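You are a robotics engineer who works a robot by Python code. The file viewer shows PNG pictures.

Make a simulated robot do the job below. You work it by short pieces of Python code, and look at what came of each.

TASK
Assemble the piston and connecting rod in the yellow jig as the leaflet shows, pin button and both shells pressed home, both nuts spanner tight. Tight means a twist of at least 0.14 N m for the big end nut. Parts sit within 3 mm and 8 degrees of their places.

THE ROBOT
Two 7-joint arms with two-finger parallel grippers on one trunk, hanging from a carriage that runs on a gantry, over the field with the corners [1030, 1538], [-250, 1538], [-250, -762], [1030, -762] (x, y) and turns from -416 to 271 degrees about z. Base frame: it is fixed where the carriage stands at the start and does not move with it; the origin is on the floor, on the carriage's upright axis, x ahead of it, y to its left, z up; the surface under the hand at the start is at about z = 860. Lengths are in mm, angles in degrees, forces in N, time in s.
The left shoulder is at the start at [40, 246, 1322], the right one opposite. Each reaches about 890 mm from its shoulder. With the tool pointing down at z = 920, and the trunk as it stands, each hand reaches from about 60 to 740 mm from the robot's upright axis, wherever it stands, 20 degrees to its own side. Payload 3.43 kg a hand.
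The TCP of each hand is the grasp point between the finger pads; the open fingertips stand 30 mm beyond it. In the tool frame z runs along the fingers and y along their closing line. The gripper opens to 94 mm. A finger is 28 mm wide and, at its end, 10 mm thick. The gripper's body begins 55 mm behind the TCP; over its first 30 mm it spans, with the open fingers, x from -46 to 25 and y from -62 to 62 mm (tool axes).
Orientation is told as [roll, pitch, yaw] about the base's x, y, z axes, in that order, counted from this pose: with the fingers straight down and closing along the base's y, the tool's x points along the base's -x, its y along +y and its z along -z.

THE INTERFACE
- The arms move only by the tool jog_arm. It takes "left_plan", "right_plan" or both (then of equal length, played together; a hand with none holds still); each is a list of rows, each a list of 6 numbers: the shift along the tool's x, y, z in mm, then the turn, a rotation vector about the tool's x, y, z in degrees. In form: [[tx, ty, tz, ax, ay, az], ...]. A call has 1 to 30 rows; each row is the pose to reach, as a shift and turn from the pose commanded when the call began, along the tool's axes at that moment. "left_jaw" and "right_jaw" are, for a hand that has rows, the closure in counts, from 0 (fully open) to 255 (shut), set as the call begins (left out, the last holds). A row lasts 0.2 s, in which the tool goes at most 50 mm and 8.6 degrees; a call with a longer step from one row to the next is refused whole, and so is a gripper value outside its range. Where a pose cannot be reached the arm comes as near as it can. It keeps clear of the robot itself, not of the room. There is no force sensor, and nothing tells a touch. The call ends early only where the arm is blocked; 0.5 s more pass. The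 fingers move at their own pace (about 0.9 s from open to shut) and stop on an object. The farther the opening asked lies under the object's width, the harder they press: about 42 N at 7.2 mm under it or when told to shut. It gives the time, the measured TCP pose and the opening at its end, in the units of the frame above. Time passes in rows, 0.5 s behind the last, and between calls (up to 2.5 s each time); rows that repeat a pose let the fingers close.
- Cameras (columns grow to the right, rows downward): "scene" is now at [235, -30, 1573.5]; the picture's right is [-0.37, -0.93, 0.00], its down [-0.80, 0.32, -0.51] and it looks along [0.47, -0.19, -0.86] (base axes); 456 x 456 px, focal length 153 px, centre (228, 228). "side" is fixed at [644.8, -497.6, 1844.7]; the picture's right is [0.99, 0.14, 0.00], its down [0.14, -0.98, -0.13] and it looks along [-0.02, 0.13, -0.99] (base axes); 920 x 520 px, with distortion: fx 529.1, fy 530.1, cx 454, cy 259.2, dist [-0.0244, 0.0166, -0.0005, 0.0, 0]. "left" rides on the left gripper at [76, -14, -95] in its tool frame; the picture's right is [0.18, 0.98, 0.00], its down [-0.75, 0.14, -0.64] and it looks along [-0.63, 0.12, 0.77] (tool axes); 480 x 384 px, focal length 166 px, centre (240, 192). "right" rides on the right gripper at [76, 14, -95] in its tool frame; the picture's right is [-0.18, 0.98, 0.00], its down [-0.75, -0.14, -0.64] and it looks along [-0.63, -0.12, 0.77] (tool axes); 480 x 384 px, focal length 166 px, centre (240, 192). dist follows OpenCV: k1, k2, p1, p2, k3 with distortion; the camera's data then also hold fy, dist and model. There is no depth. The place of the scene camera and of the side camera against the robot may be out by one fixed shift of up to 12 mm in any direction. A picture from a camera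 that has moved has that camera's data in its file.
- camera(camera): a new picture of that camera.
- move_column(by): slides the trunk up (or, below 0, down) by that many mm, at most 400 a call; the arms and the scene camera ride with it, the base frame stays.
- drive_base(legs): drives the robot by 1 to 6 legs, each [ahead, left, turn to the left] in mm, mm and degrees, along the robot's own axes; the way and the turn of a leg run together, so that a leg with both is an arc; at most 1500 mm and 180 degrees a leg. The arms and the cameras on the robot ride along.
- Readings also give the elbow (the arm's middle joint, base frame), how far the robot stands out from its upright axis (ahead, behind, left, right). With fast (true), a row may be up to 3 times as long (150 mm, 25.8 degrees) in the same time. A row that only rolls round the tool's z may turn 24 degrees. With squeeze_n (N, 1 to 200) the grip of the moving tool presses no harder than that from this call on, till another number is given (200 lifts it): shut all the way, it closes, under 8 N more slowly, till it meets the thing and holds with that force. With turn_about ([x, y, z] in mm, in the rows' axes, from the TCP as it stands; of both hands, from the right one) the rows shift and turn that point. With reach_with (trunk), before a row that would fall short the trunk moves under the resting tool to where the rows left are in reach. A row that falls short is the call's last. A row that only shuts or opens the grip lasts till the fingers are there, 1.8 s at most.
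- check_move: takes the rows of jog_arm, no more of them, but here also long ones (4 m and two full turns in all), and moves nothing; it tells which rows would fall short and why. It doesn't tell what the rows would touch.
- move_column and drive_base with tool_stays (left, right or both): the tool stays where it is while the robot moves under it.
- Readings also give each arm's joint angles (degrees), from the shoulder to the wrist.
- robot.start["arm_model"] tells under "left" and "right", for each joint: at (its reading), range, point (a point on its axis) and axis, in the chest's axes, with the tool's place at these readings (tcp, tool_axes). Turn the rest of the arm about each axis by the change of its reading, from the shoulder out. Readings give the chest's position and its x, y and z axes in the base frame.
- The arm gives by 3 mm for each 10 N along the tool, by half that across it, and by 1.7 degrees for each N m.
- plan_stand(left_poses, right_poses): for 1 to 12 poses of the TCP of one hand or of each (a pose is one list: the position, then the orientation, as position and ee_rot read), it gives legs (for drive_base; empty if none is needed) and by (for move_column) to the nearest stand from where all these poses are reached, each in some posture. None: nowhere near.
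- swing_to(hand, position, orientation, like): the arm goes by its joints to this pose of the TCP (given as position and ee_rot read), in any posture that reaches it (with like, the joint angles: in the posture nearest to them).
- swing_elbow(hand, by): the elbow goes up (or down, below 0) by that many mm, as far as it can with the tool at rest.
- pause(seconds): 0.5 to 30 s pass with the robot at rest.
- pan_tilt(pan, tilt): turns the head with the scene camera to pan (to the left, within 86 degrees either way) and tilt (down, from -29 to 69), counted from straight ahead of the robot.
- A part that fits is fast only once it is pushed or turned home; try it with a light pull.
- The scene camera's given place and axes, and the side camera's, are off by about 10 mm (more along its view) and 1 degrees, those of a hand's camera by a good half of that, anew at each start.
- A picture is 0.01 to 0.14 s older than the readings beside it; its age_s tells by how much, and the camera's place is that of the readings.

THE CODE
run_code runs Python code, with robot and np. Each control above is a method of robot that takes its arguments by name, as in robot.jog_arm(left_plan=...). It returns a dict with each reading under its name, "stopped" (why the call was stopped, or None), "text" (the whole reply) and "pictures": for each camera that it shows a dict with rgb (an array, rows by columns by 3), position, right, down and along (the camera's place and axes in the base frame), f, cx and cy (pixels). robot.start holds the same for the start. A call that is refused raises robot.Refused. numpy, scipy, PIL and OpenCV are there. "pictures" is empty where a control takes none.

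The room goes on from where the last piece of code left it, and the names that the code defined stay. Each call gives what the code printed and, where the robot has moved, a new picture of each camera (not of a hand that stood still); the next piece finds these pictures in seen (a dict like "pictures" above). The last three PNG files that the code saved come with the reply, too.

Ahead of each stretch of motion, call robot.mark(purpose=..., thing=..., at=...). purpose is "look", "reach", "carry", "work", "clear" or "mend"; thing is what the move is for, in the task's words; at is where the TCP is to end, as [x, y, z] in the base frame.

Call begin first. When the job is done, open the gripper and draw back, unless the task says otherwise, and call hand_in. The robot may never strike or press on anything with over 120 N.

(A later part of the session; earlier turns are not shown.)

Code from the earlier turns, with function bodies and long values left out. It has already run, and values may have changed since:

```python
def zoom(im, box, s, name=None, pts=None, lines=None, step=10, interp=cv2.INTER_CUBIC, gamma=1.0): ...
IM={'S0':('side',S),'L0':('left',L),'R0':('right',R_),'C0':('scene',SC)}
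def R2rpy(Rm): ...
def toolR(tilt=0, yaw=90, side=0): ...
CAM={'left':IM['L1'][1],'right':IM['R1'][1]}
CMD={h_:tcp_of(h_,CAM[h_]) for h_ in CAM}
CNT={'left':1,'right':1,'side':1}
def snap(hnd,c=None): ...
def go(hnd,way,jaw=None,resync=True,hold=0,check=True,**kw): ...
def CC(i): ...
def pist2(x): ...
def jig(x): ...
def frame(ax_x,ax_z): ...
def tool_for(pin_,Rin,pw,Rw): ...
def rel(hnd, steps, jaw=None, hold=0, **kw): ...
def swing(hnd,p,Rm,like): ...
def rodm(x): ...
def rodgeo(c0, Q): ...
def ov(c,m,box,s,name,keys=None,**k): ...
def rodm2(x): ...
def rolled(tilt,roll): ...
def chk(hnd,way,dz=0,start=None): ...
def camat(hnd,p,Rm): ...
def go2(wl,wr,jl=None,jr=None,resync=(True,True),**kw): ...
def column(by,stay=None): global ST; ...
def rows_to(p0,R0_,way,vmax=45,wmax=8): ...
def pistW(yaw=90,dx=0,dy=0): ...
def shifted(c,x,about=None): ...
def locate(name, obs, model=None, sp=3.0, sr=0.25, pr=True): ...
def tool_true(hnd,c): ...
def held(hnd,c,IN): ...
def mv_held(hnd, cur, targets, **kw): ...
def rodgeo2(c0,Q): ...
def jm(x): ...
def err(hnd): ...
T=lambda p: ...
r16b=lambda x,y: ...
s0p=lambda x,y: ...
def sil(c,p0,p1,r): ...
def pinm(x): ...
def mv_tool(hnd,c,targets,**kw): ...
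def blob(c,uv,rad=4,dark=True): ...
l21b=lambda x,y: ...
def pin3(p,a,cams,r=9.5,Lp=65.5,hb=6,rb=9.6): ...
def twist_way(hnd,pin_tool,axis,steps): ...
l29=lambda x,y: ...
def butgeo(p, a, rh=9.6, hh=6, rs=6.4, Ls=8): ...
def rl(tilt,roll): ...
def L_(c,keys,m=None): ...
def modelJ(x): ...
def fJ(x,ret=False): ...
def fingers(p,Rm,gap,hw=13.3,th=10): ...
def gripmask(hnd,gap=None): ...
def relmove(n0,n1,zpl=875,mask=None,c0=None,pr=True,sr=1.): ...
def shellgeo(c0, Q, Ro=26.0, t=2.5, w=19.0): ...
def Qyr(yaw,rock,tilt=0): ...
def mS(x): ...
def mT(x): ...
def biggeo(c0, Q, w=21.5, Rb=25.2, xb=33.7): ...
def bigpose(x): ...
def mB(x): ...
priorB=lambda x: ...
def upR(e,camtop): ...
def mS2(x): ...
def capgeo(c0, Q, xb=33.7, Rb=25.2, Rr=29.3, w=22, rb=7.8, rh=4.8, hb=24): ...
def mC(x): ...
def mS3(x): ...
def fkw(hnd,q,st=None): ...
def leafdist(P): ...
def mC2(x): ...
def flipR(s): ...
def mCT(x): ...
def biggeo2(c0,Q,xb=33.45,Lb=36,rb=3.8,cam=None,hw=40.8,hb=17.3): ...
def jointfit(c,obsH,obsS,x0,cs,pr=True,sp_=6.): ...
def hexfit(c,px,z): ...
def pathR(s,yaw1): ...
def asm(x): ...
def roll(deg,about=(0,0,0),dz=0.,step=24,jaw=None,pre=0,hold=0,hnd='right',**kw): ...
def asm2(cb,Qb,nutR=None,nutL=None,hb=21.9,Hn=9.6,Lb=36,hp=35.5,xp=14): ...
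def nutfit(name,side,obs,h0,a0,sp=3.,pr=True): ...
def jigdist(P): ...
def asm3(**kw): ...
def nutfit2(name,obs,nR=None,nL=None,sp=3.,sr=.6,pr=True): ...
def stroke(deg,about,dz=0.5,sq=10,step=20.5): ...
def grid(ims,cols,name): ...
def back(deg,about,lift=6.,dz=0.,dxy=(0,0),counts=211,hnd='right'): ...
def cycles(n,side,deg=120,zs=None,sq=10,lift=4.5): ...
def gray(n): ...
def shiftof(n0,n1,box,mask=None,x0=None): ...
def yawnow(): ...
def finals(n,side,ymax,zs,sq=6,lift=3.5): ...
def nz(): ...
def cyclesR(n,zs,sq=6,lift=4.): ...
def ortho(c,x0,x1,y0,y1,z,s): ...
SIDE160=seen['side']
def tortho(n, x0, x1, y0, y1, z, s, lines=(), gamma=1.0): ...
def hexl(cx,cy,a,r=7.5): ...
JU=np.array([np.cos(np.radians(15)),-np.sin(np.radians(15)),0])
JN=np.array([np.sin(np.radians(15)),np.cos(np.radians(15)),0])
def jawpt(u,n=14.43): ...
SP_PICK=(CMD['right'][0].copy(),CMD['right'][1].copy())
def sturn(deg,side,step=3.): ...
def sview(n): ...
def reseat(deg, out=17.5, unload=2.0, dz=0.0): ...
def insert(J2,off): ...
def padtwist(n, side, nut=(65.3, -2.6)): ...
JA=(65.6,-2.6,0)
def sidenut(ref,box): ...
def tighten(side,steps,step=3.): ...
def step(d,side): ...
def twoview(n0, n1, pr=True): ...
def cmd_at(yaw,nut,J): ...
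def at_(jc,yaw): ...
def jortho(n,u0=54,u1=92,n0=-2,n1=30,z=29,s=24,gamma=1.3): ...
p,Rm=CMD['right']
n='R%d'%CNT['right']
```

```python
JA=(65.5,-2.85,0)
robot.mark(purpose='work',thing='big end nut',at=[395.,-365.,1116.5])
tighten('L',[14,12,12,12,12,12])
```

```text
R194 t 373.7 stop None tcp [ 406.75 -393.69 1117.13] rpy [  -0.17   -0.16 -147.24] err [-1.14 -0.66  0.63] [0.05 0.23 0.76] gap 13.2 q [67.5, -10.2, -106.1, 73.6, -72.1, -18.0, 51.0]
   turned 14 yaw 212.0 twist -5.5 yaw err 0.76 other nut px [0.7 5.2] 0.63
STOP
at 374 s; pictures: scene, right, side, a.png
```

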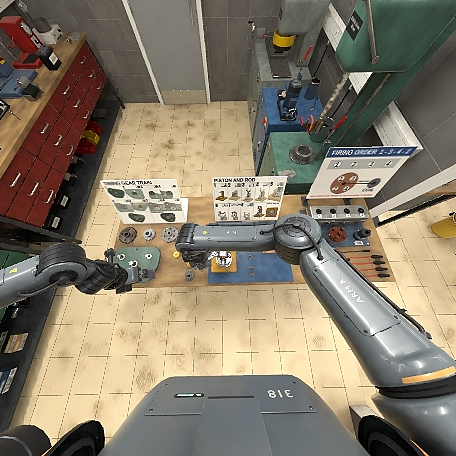

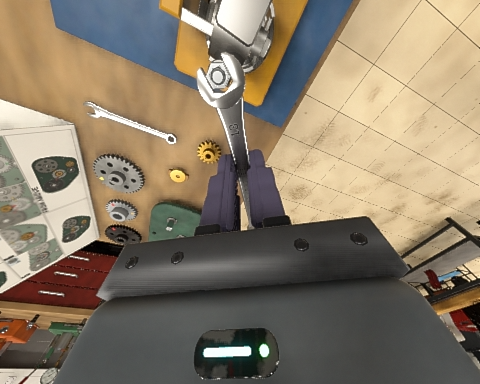

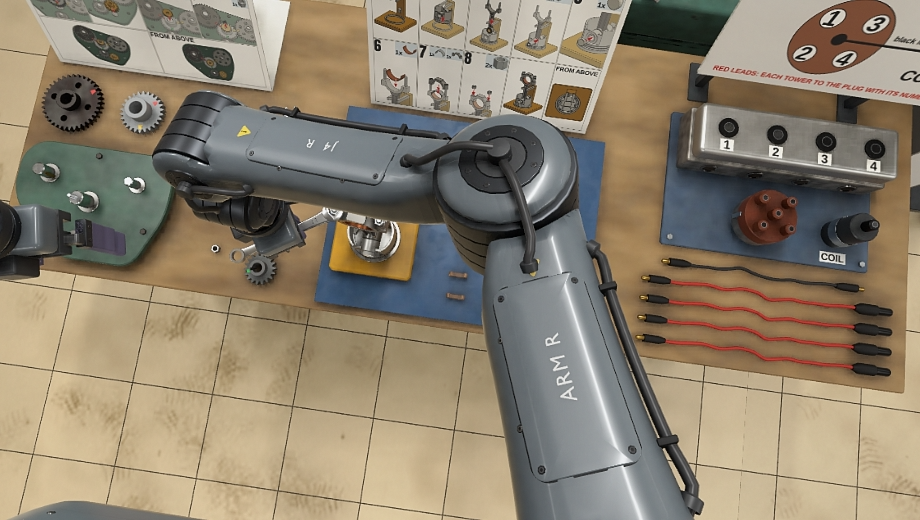

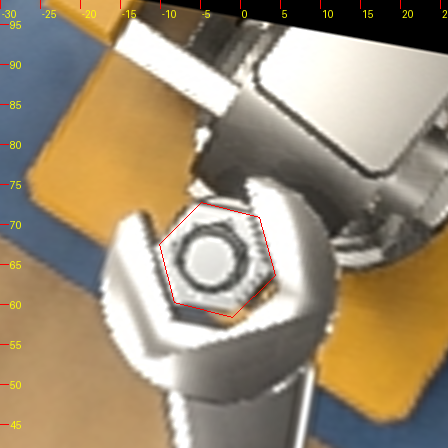

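```python
grid([jortho(m_,u0=46,u1=96,n0=-4,n1=42,s=16,gamma=1.2) for m_ in ('R193','R194')],2,'a.png')
zoom(robot.camera(camera='side')['pictures']['side'],(300,195,420,285),8,'b.png')
```

```text
at 374 s; pictures: a.png, b.png
```

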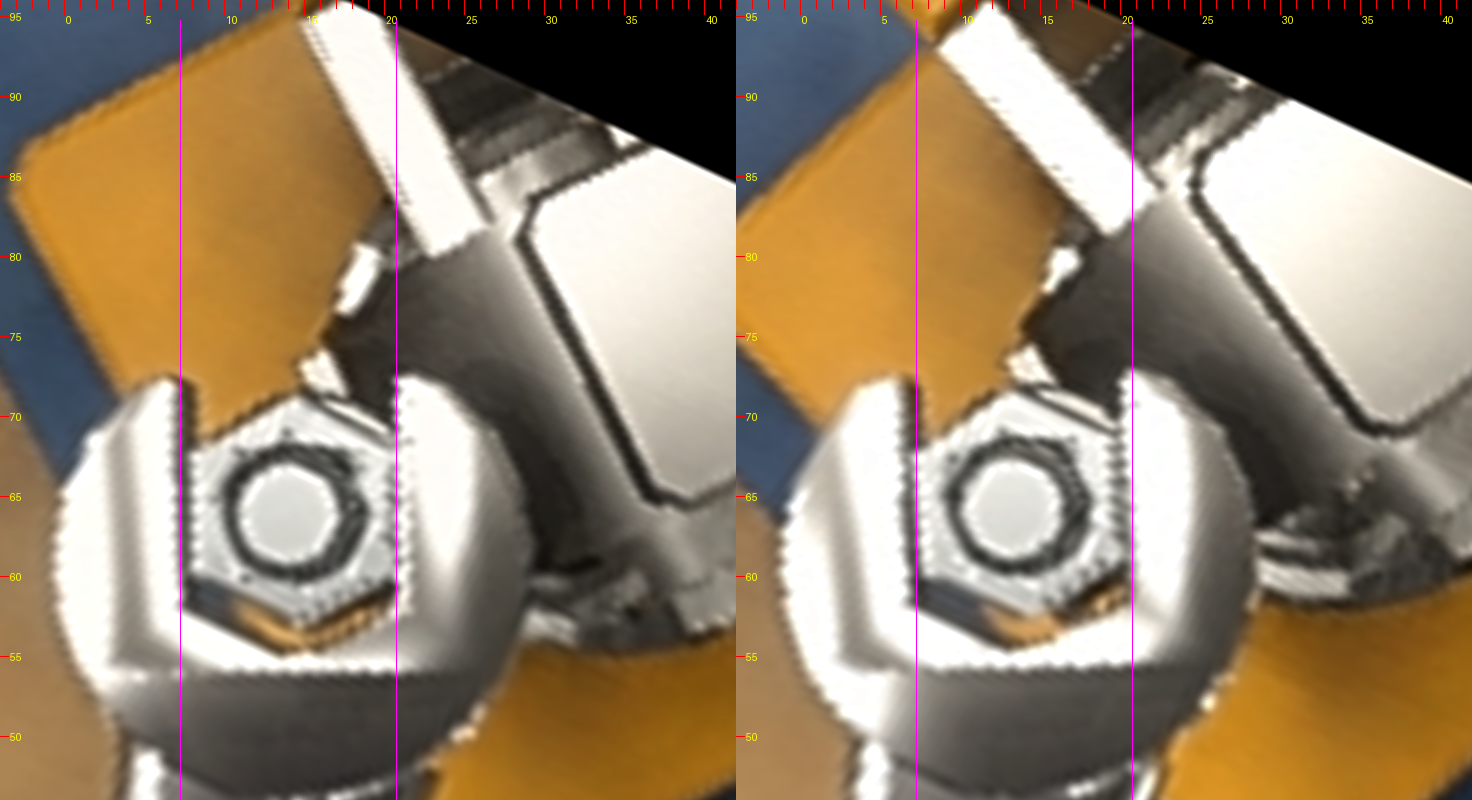

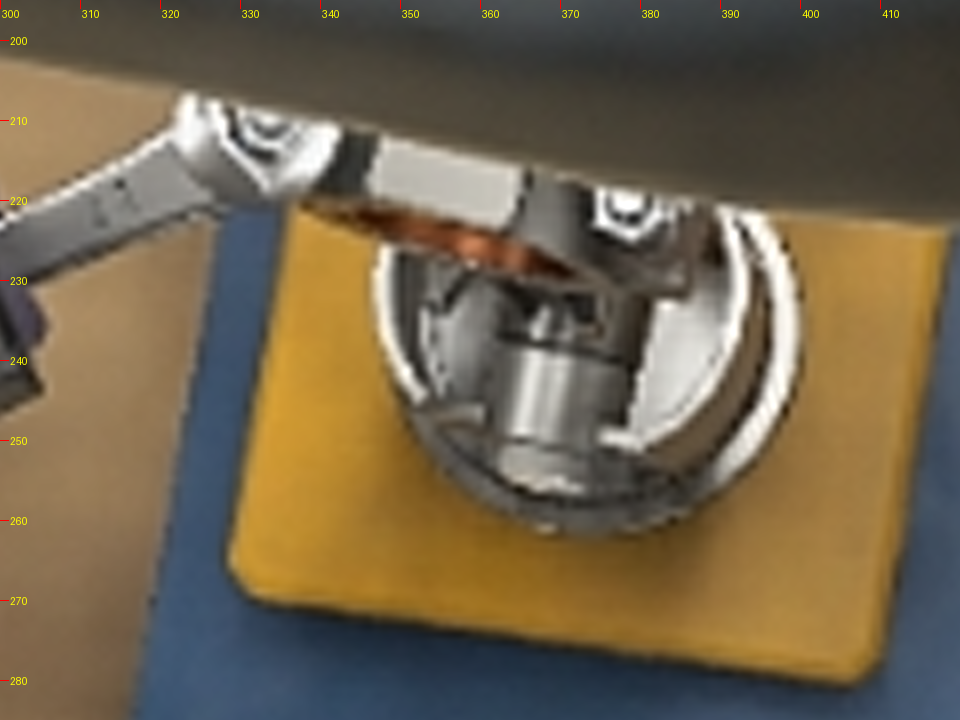

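```python
n0,n=step(10,'L')
grid([jortho(m_,u0=46,u1=96,n0=-4,n1=42,s=16,gamma=1.2) for m_ in (n0,n)],2,'a.png')
zoom(robot.camera(camera='side')['pictures']['side'],(300,195,420,285),8,'b.png')
```

```text
R195 t 375.1 stop None tcp [ 401.15 -384.1  1116.26] rpy [  -0.14    0.19 -157.27] err [-1.12 -1.01 -0.24] [ 0.2  -0.12  0.73] gap 13.2 q [66.5, -11.3, -104.2, 69.7, -73.1, -18.5, 57.9]
   turned 24 yaw 202.0 twist -6.25 yaw err 0.73 err in tool [-1.41  0.52  0.24]
at 375 s; pictures: scene, right, side, a.png, b.png
```

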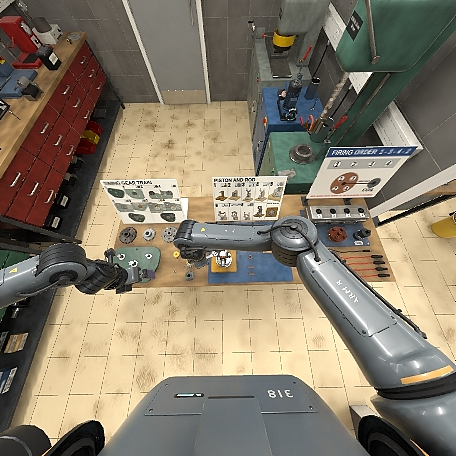

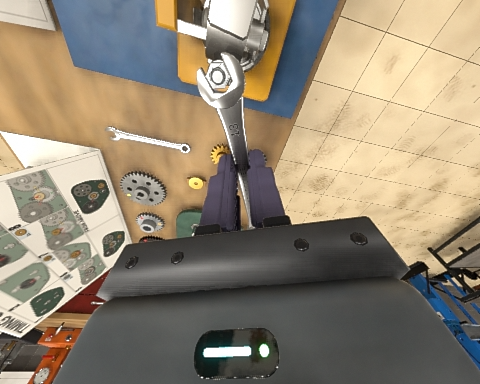

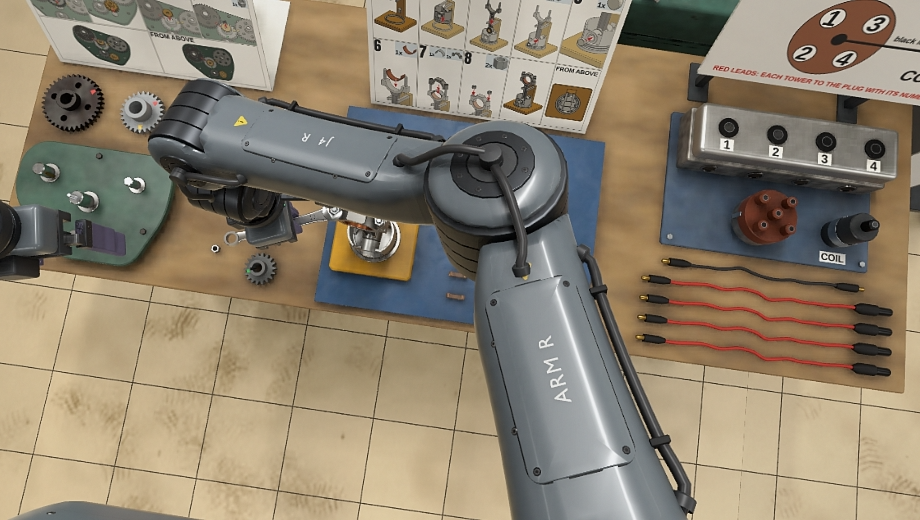

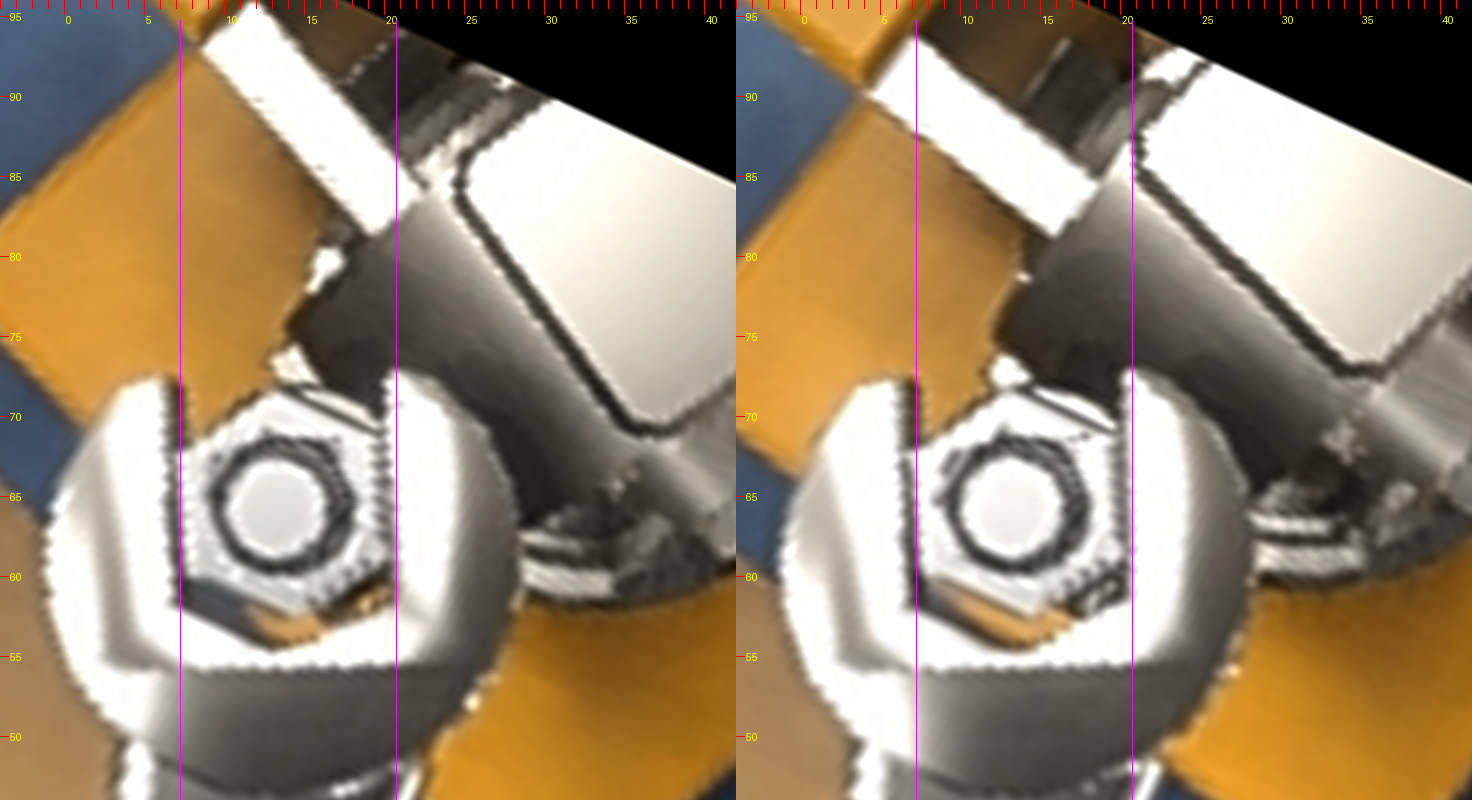

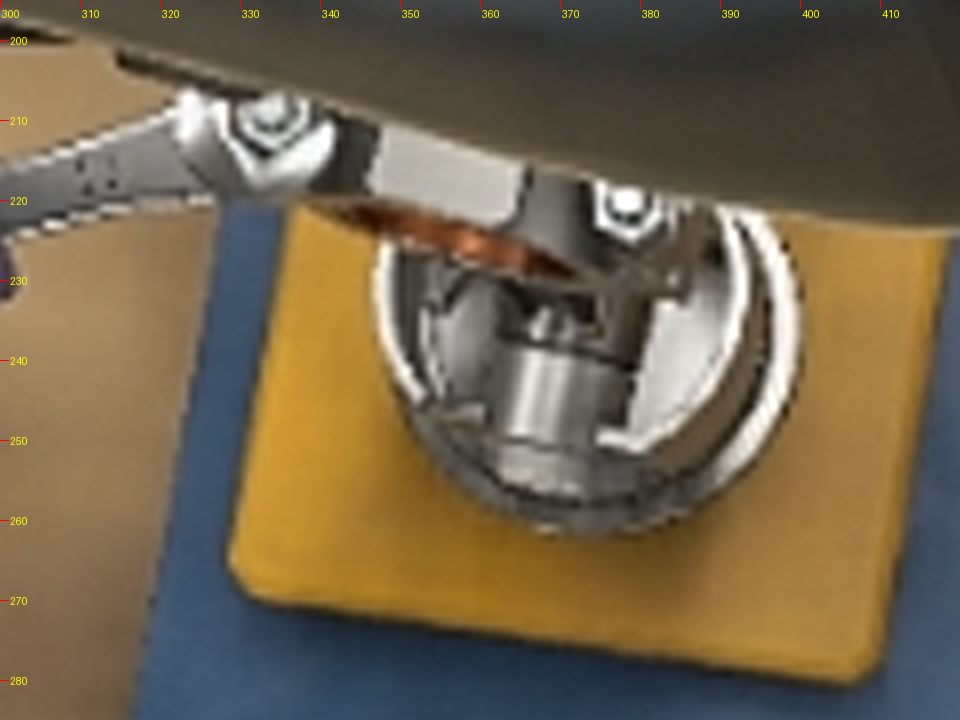

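```python
n0,n=step(13,'L')
grid([jortho(m_,u0=46,u1=96,n0=-4,n1=42,s=16,gamma=1.2) for m_ in (n0,n)],2,'a.png')
zoom(robot.camera(camera='side')['pictures']['side'],(300,195,420,285),8,'b.png')
pC,RC=CMD['right']; nutC=pC+RC@np.array(JA)
p0_,R0_=tool_true('right',CC('R193')); print('R193',(p0_-cmd_at(226,nutC,JA)[0])@R0_,R2rpy(R0_))
for m_,y in (('R194',212),('R195',202),(n,189)):
    c2=twoview('R193',m_); p,Rm=tool_true('right',c2)
    print('    tcp-cmd in tool',((p-cmd_at(y,nutC,JA)[0])@Rm).round(2),'yaw-cmd',((R2rpy(Rm)[2]-y+180)%360-180).round(2))
```

```text
R196 t 376.7 stop None tcp [ 395.53 -369.85 1116.91] rpy [   0.01   -0.25 -169.74] err [-2.14 -0.88  0.41] [-0.05  0.24  1.26] gap 13.5 q [65.3, -11.8, -101.6, 65.6, -73.9, -19.3, 66.4]
   turned 37 yaw 189.0 twist -6.25 yaw err 1.26 err in tool [-2.25  0.53 -0.41]
R193 [-0.68  0.32  0.03] [  -0.01   -0.14 -133.64]
R193 R194 n 125 table 108 shift [-0.36 -2.05 -0.13  0.1  -0.09 -0.08] med 0.08
    tcp-cmd in tool [-2.5   1.31 -0.35] yaw-cmd 0.68
R193 R195 n 84 table 80 shift [ 0.2  -0.23 -1.57 -0.03  0.28  0.07] med 0.09
    tcp-cmd in tool [-1.75  0.77  1.45] yaw-cmd 0.81
R193 R196 n 54 table 51 shift [ 4.56  2.67 -3.25 -0.07  0.53  0.64] med 0.07
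    tcp-cmd in tool [ 1.77 -0.52  2.1 ] yaw-cmd 1.9
at 377 s; pictures: scene, right, side, a.png, b.png
```

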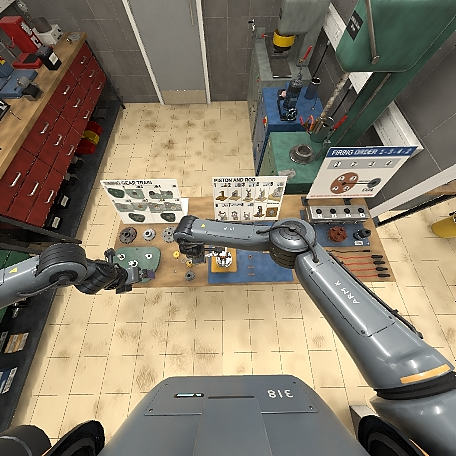

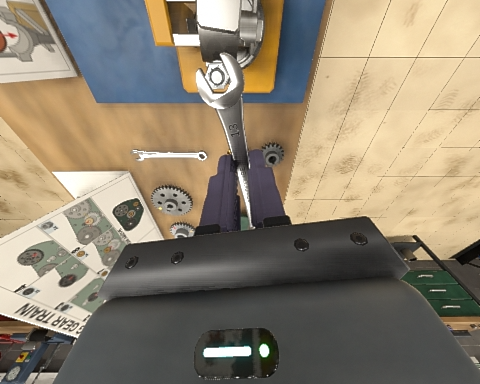

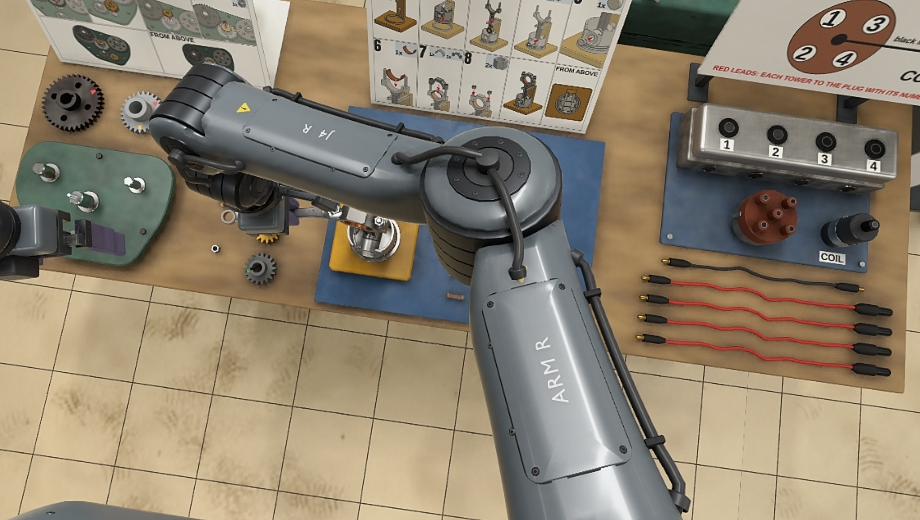

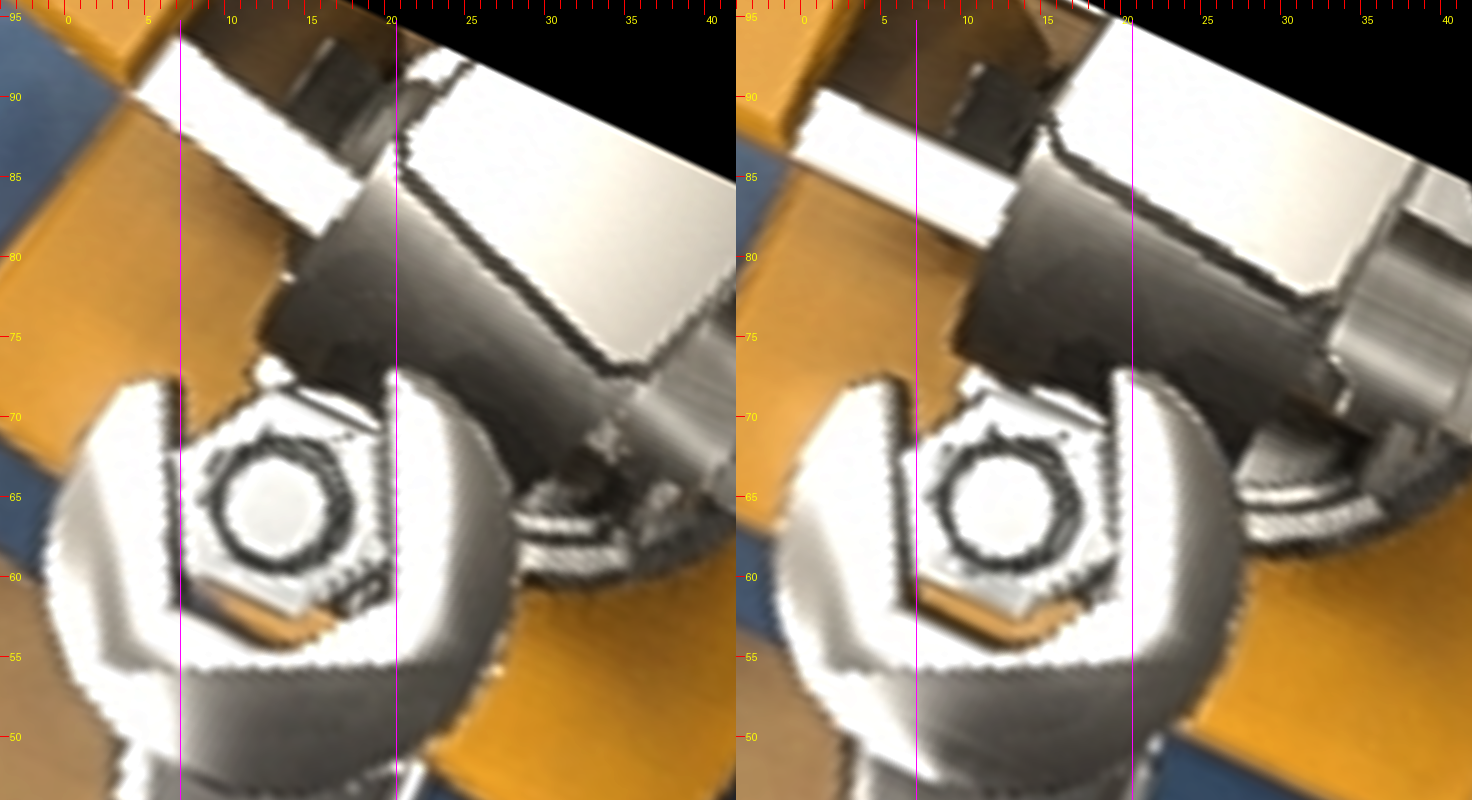

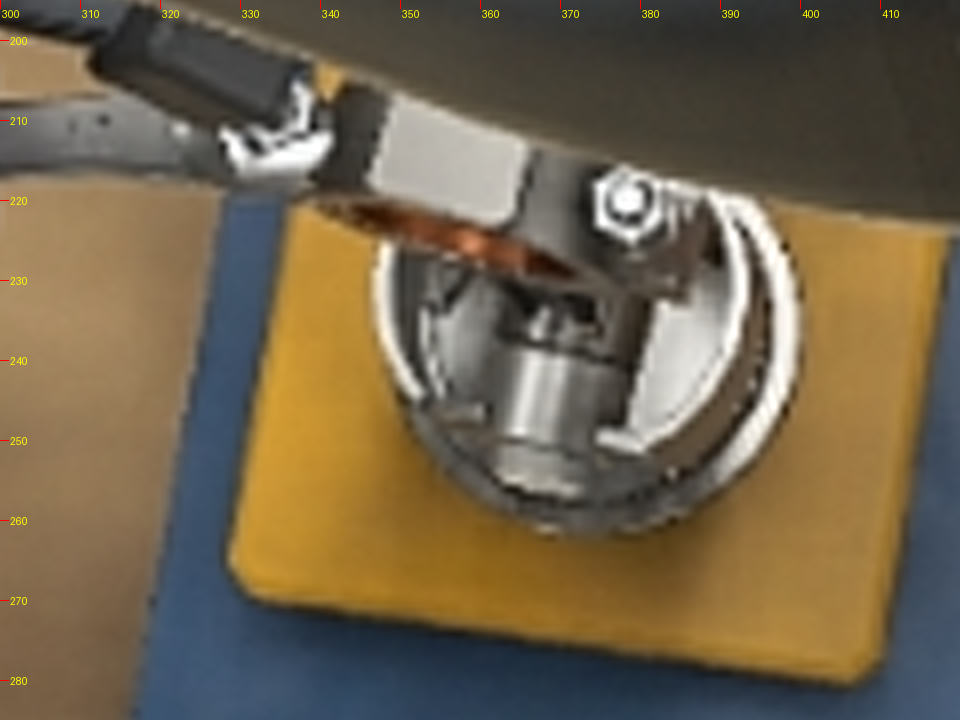

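```python
n0,n=step(-13.5,'L')
grid([jortho(m_,u0=46,u1=96,n0=-4,n1=42,s=16,gamma=1.2) for m_ in (n0,n)],2,'a.png')
zoom(robot.camera(camera='side')['pictures']['side'],(300,195,420,285),8,'b.png')
```

```text
R197 t 378.3 stop None tcp [ 402.37 -382.98 1116.46] rpy [   0.05   -0.07 -157.7 ] err [-0.14  0.63 -0.04] [-0.07  0.05 -0.2 ] gap 13.1 q [66.1, -10.8, -103.7, 69.8, -73.3, -18.9, 57.9]
   turned 23.5 yaw 202.5 twist -2.5 yaw err -0.2 err in tool [ 0.11 -0.63  0.04]
at 378 s; pictures: scene, right, side, a.png, b.png
```

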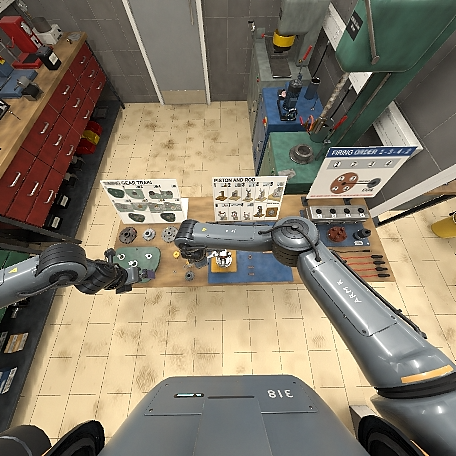

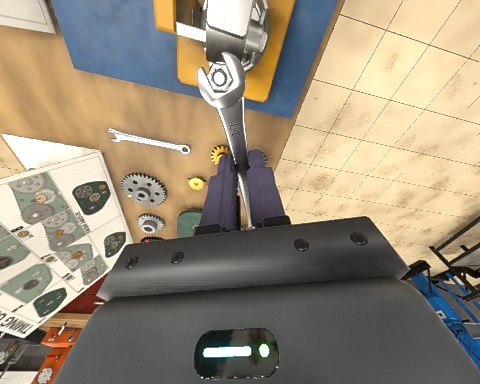

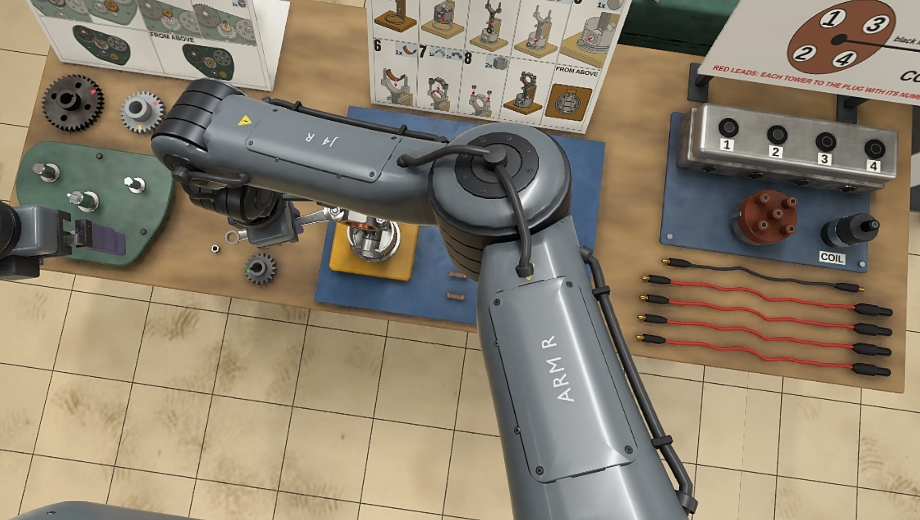

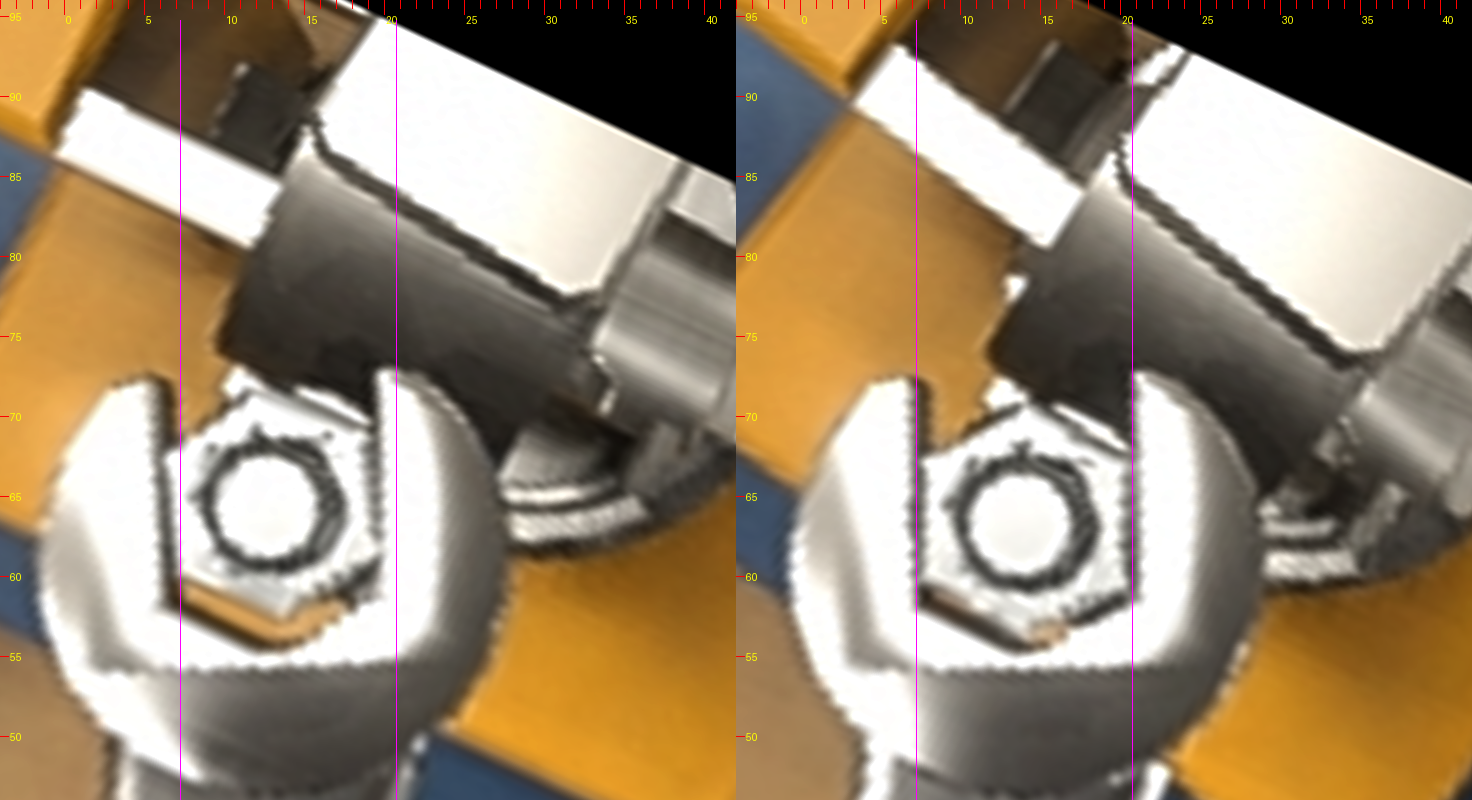

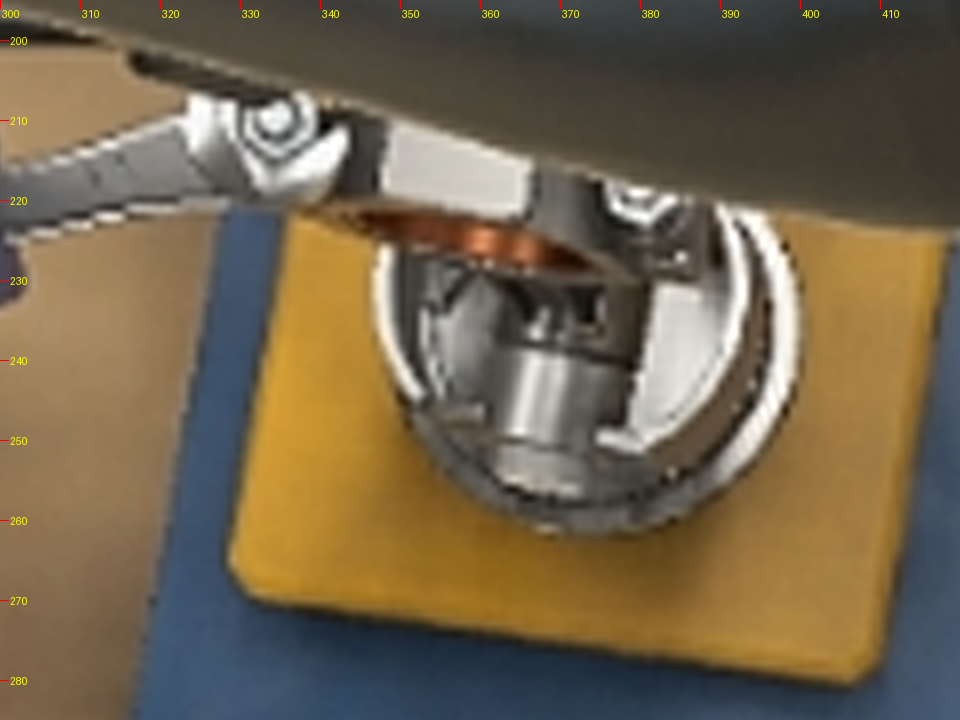

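```python
grid([jortho(m_,u0=52,u1=77,n0=2,n1=27,s=18,gamma=1.0) for m_ in ('R171','R179','R180','R181','R182','R183','R194','R195','R196','R197')],5,'a.png')
nutR_c=np.array([527.33,-355.93,1117.]); JR=(65.6,-2.6,0)
for m_,y in (('R179',296.5),('R180',281.5),('R181',272.5),('R182',261.5),('R183',275.5)):
    c2=twoview('R181',m_,pr=False) if m_!='R181' else CC('R181'); p,Rm=tool_true('right',c2)
    print(m_,'tcp-cmd in tool',((p-cmd_at(y,nutR_c,JR)[0])@Rm).round(2),'yaw-cmd',((R2rpy(Rm)[2]-y+180)%360-180).round(2))
```

```text
R179 tcp-cmd in tool [-1.52 -1.08 -2.1 ] yaw-cmd 0.51
R180 tcp-cmd in tool [-0.04  0.65 -1.39] yaw-cmd 0.52
R181 tcp-cmd in tool [-0.23  0.75 -1.17] yaw-cmd 0.38
R182 tcp-cmd in tool [-0.32  1.9  -0.83] yaw-cmd 0.66
R183 tcp-cmd in tool [ 0.07  0.37 -1.11] yaw-cmd -0.35
at 378 s; pictures: none, as the robot has not moved
```

```python
p,Rm=CMD['right']; pp,Rp=SP_PICK
robot.mark(purpose='carry',thing='spanner',at=pp.tolist())
r=rel('right',[(-Rm@(10*JU),3.4),(-Rm@(20*JU),10)]); n='R%d'%CNT['right']
grid([jortho(n,u0=50,u1=100,n0=-4,n1=42,s=14,gamma=1.2)],1,'d.png')
```

```text
R198 t 379.6 stop None tcp [ 385.07 -395.84 1116.67] rpy [  -0.09    0.02 -157.15] err [-1.56 -0.06  0.17] [0.09 0.01 0.35] gap 13.1 q [65.4, -13.7, -103.9, 68.1, -73.7, -19.3, 58.6]
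at 380 s; pictures: scene, right, side, d.png
```

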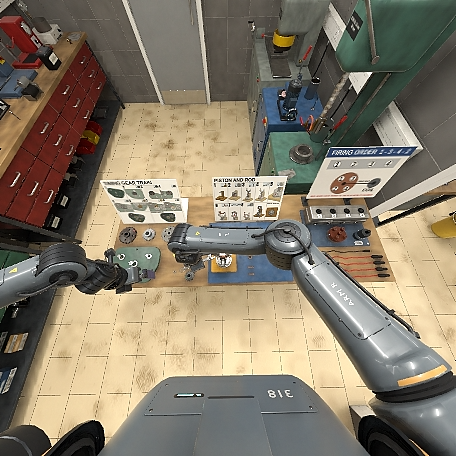

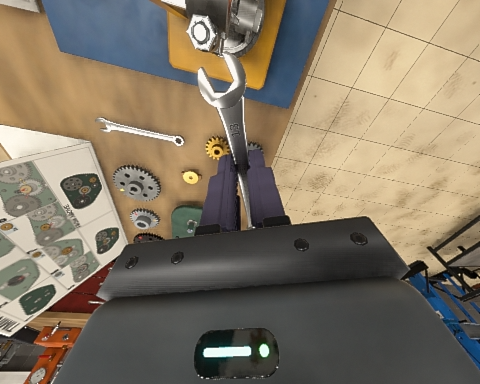

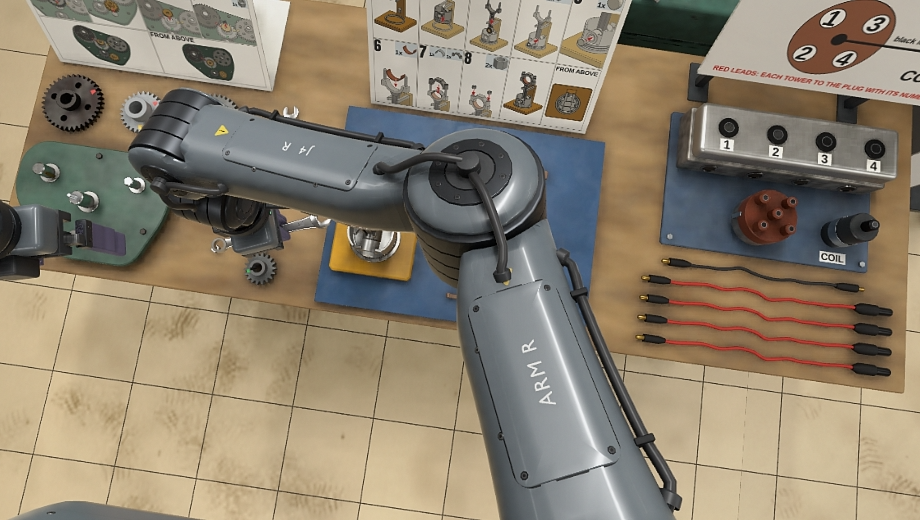

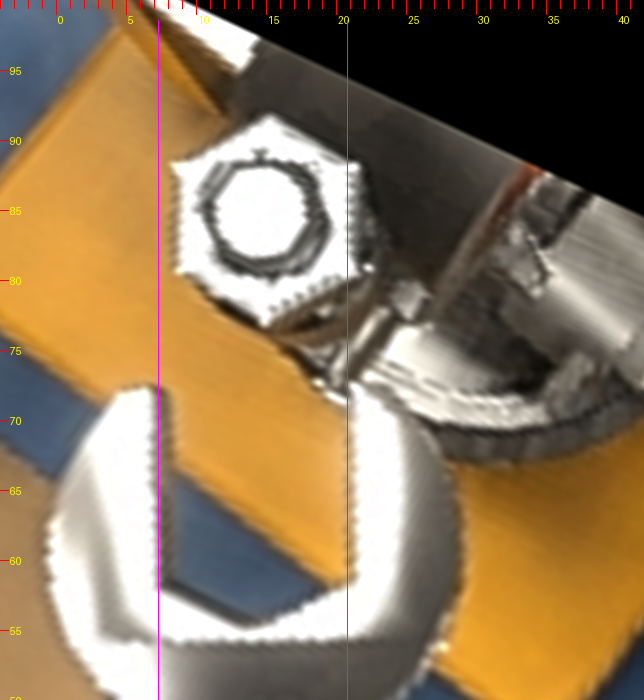

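```python
p,Rm=CMD['right']
way=[(p+[-2,-8,25],toolR(0,207),30),(np.array([450,-455,1160.]),toolR(0,238),45),(np.array([560,-465,1150.]),toolR(0,262),45)]
r=go('right',way,resync=False); n='R%d'%CNT['right']; NF=n
zoom(CAM['right'],(60,0,260,150),5.5,'e.png')
```

```text
R199 t 381.6 stop None tcp [ 559.25 -465.39 1151.57] rpy [ -0.24  -0.03 -97.74] err [-0.75 -0.39  1.57] [0.   0.24 0.26] gap 13.1 q [81.0, 10.7, -119.5, 114.8, -64.5, -20.8, 19.0]
at 382 s; pictures: scene, right, side, e.png
```

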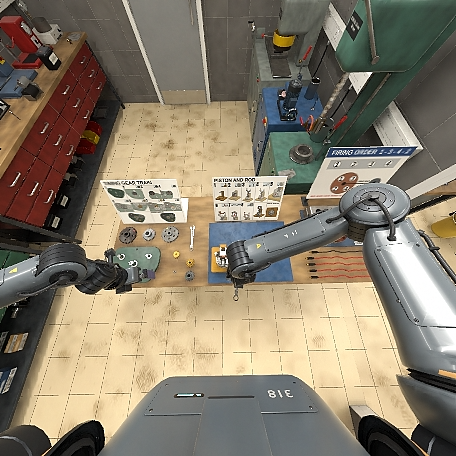

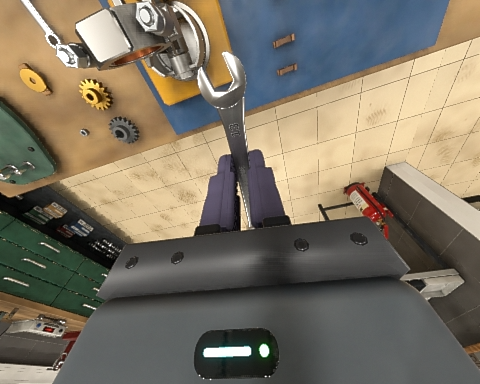

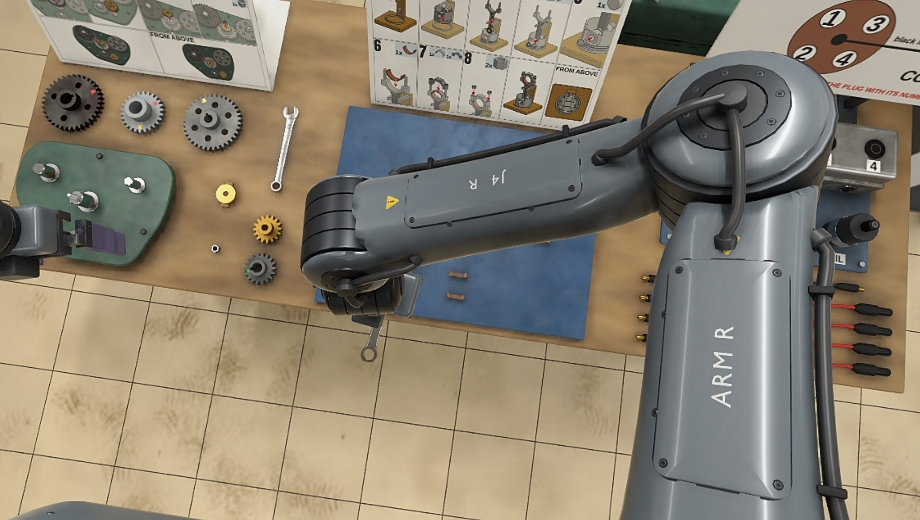

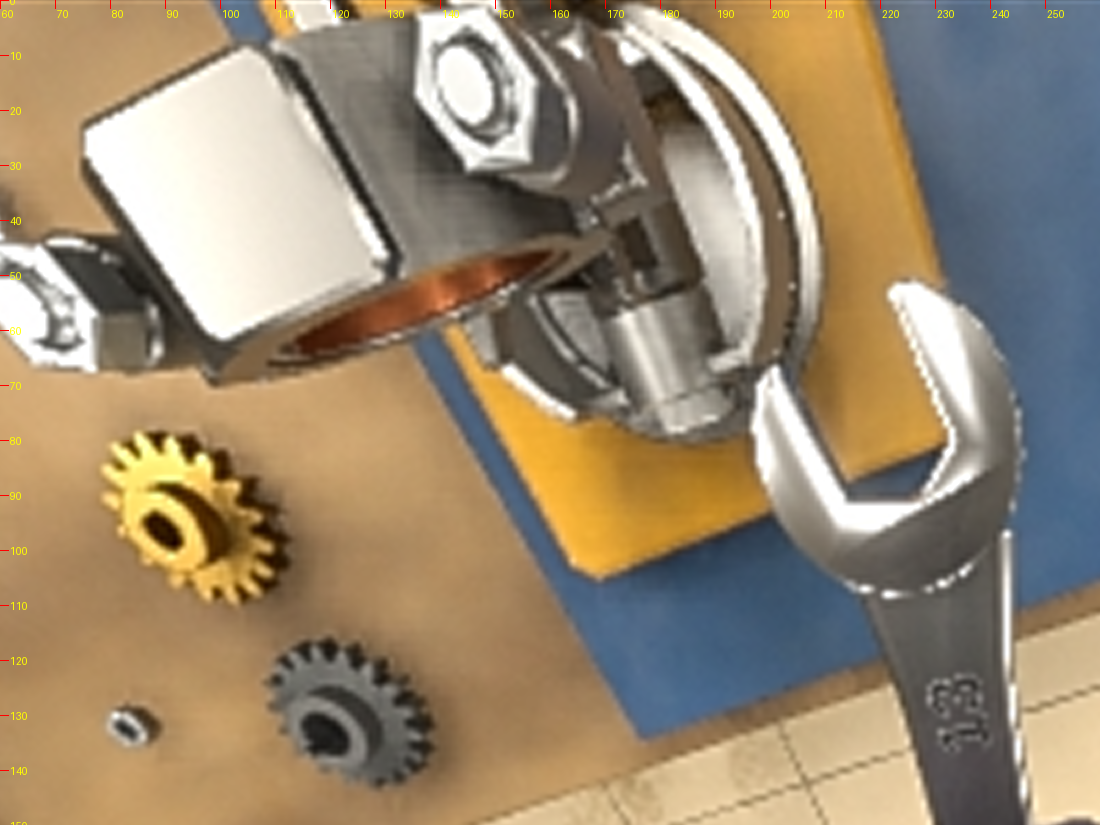

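```python
pp,Rp=SP_PICK
way=[(np.array([700,-410,1100.]),toolR(0,266),46),(pp+[-25,-12,75],Rp,46),(pp+[0,0,22],Rp,25),(pp+[0,0,8],Rp,8)]
r=go('right',way,resync=False)
SIDEF=robot.camera(camera='side')['pictures']['side']
grid([zoom(SIDE160,(320,170,430,290),7),zoom(SIDEF,(320,170,430,290),7)],2,'f.png')
zoom(SIDEF,(365,0,640,140),4.5,'g.png')
```

```text
R200 t 384.8 stop None tcp [ 863.63 -285.74  912.04] rpy [ -0.05   0.1  -90.43] err [-1.37  1.56  0.74] [0.1  0.05 0.07] gap 13.1 q [55.9, 25.3, -125.4, 44.4, -32.6, 7.3, -56.3]
at 385 s; pictures: scene, right, side, f.png, g.png
```

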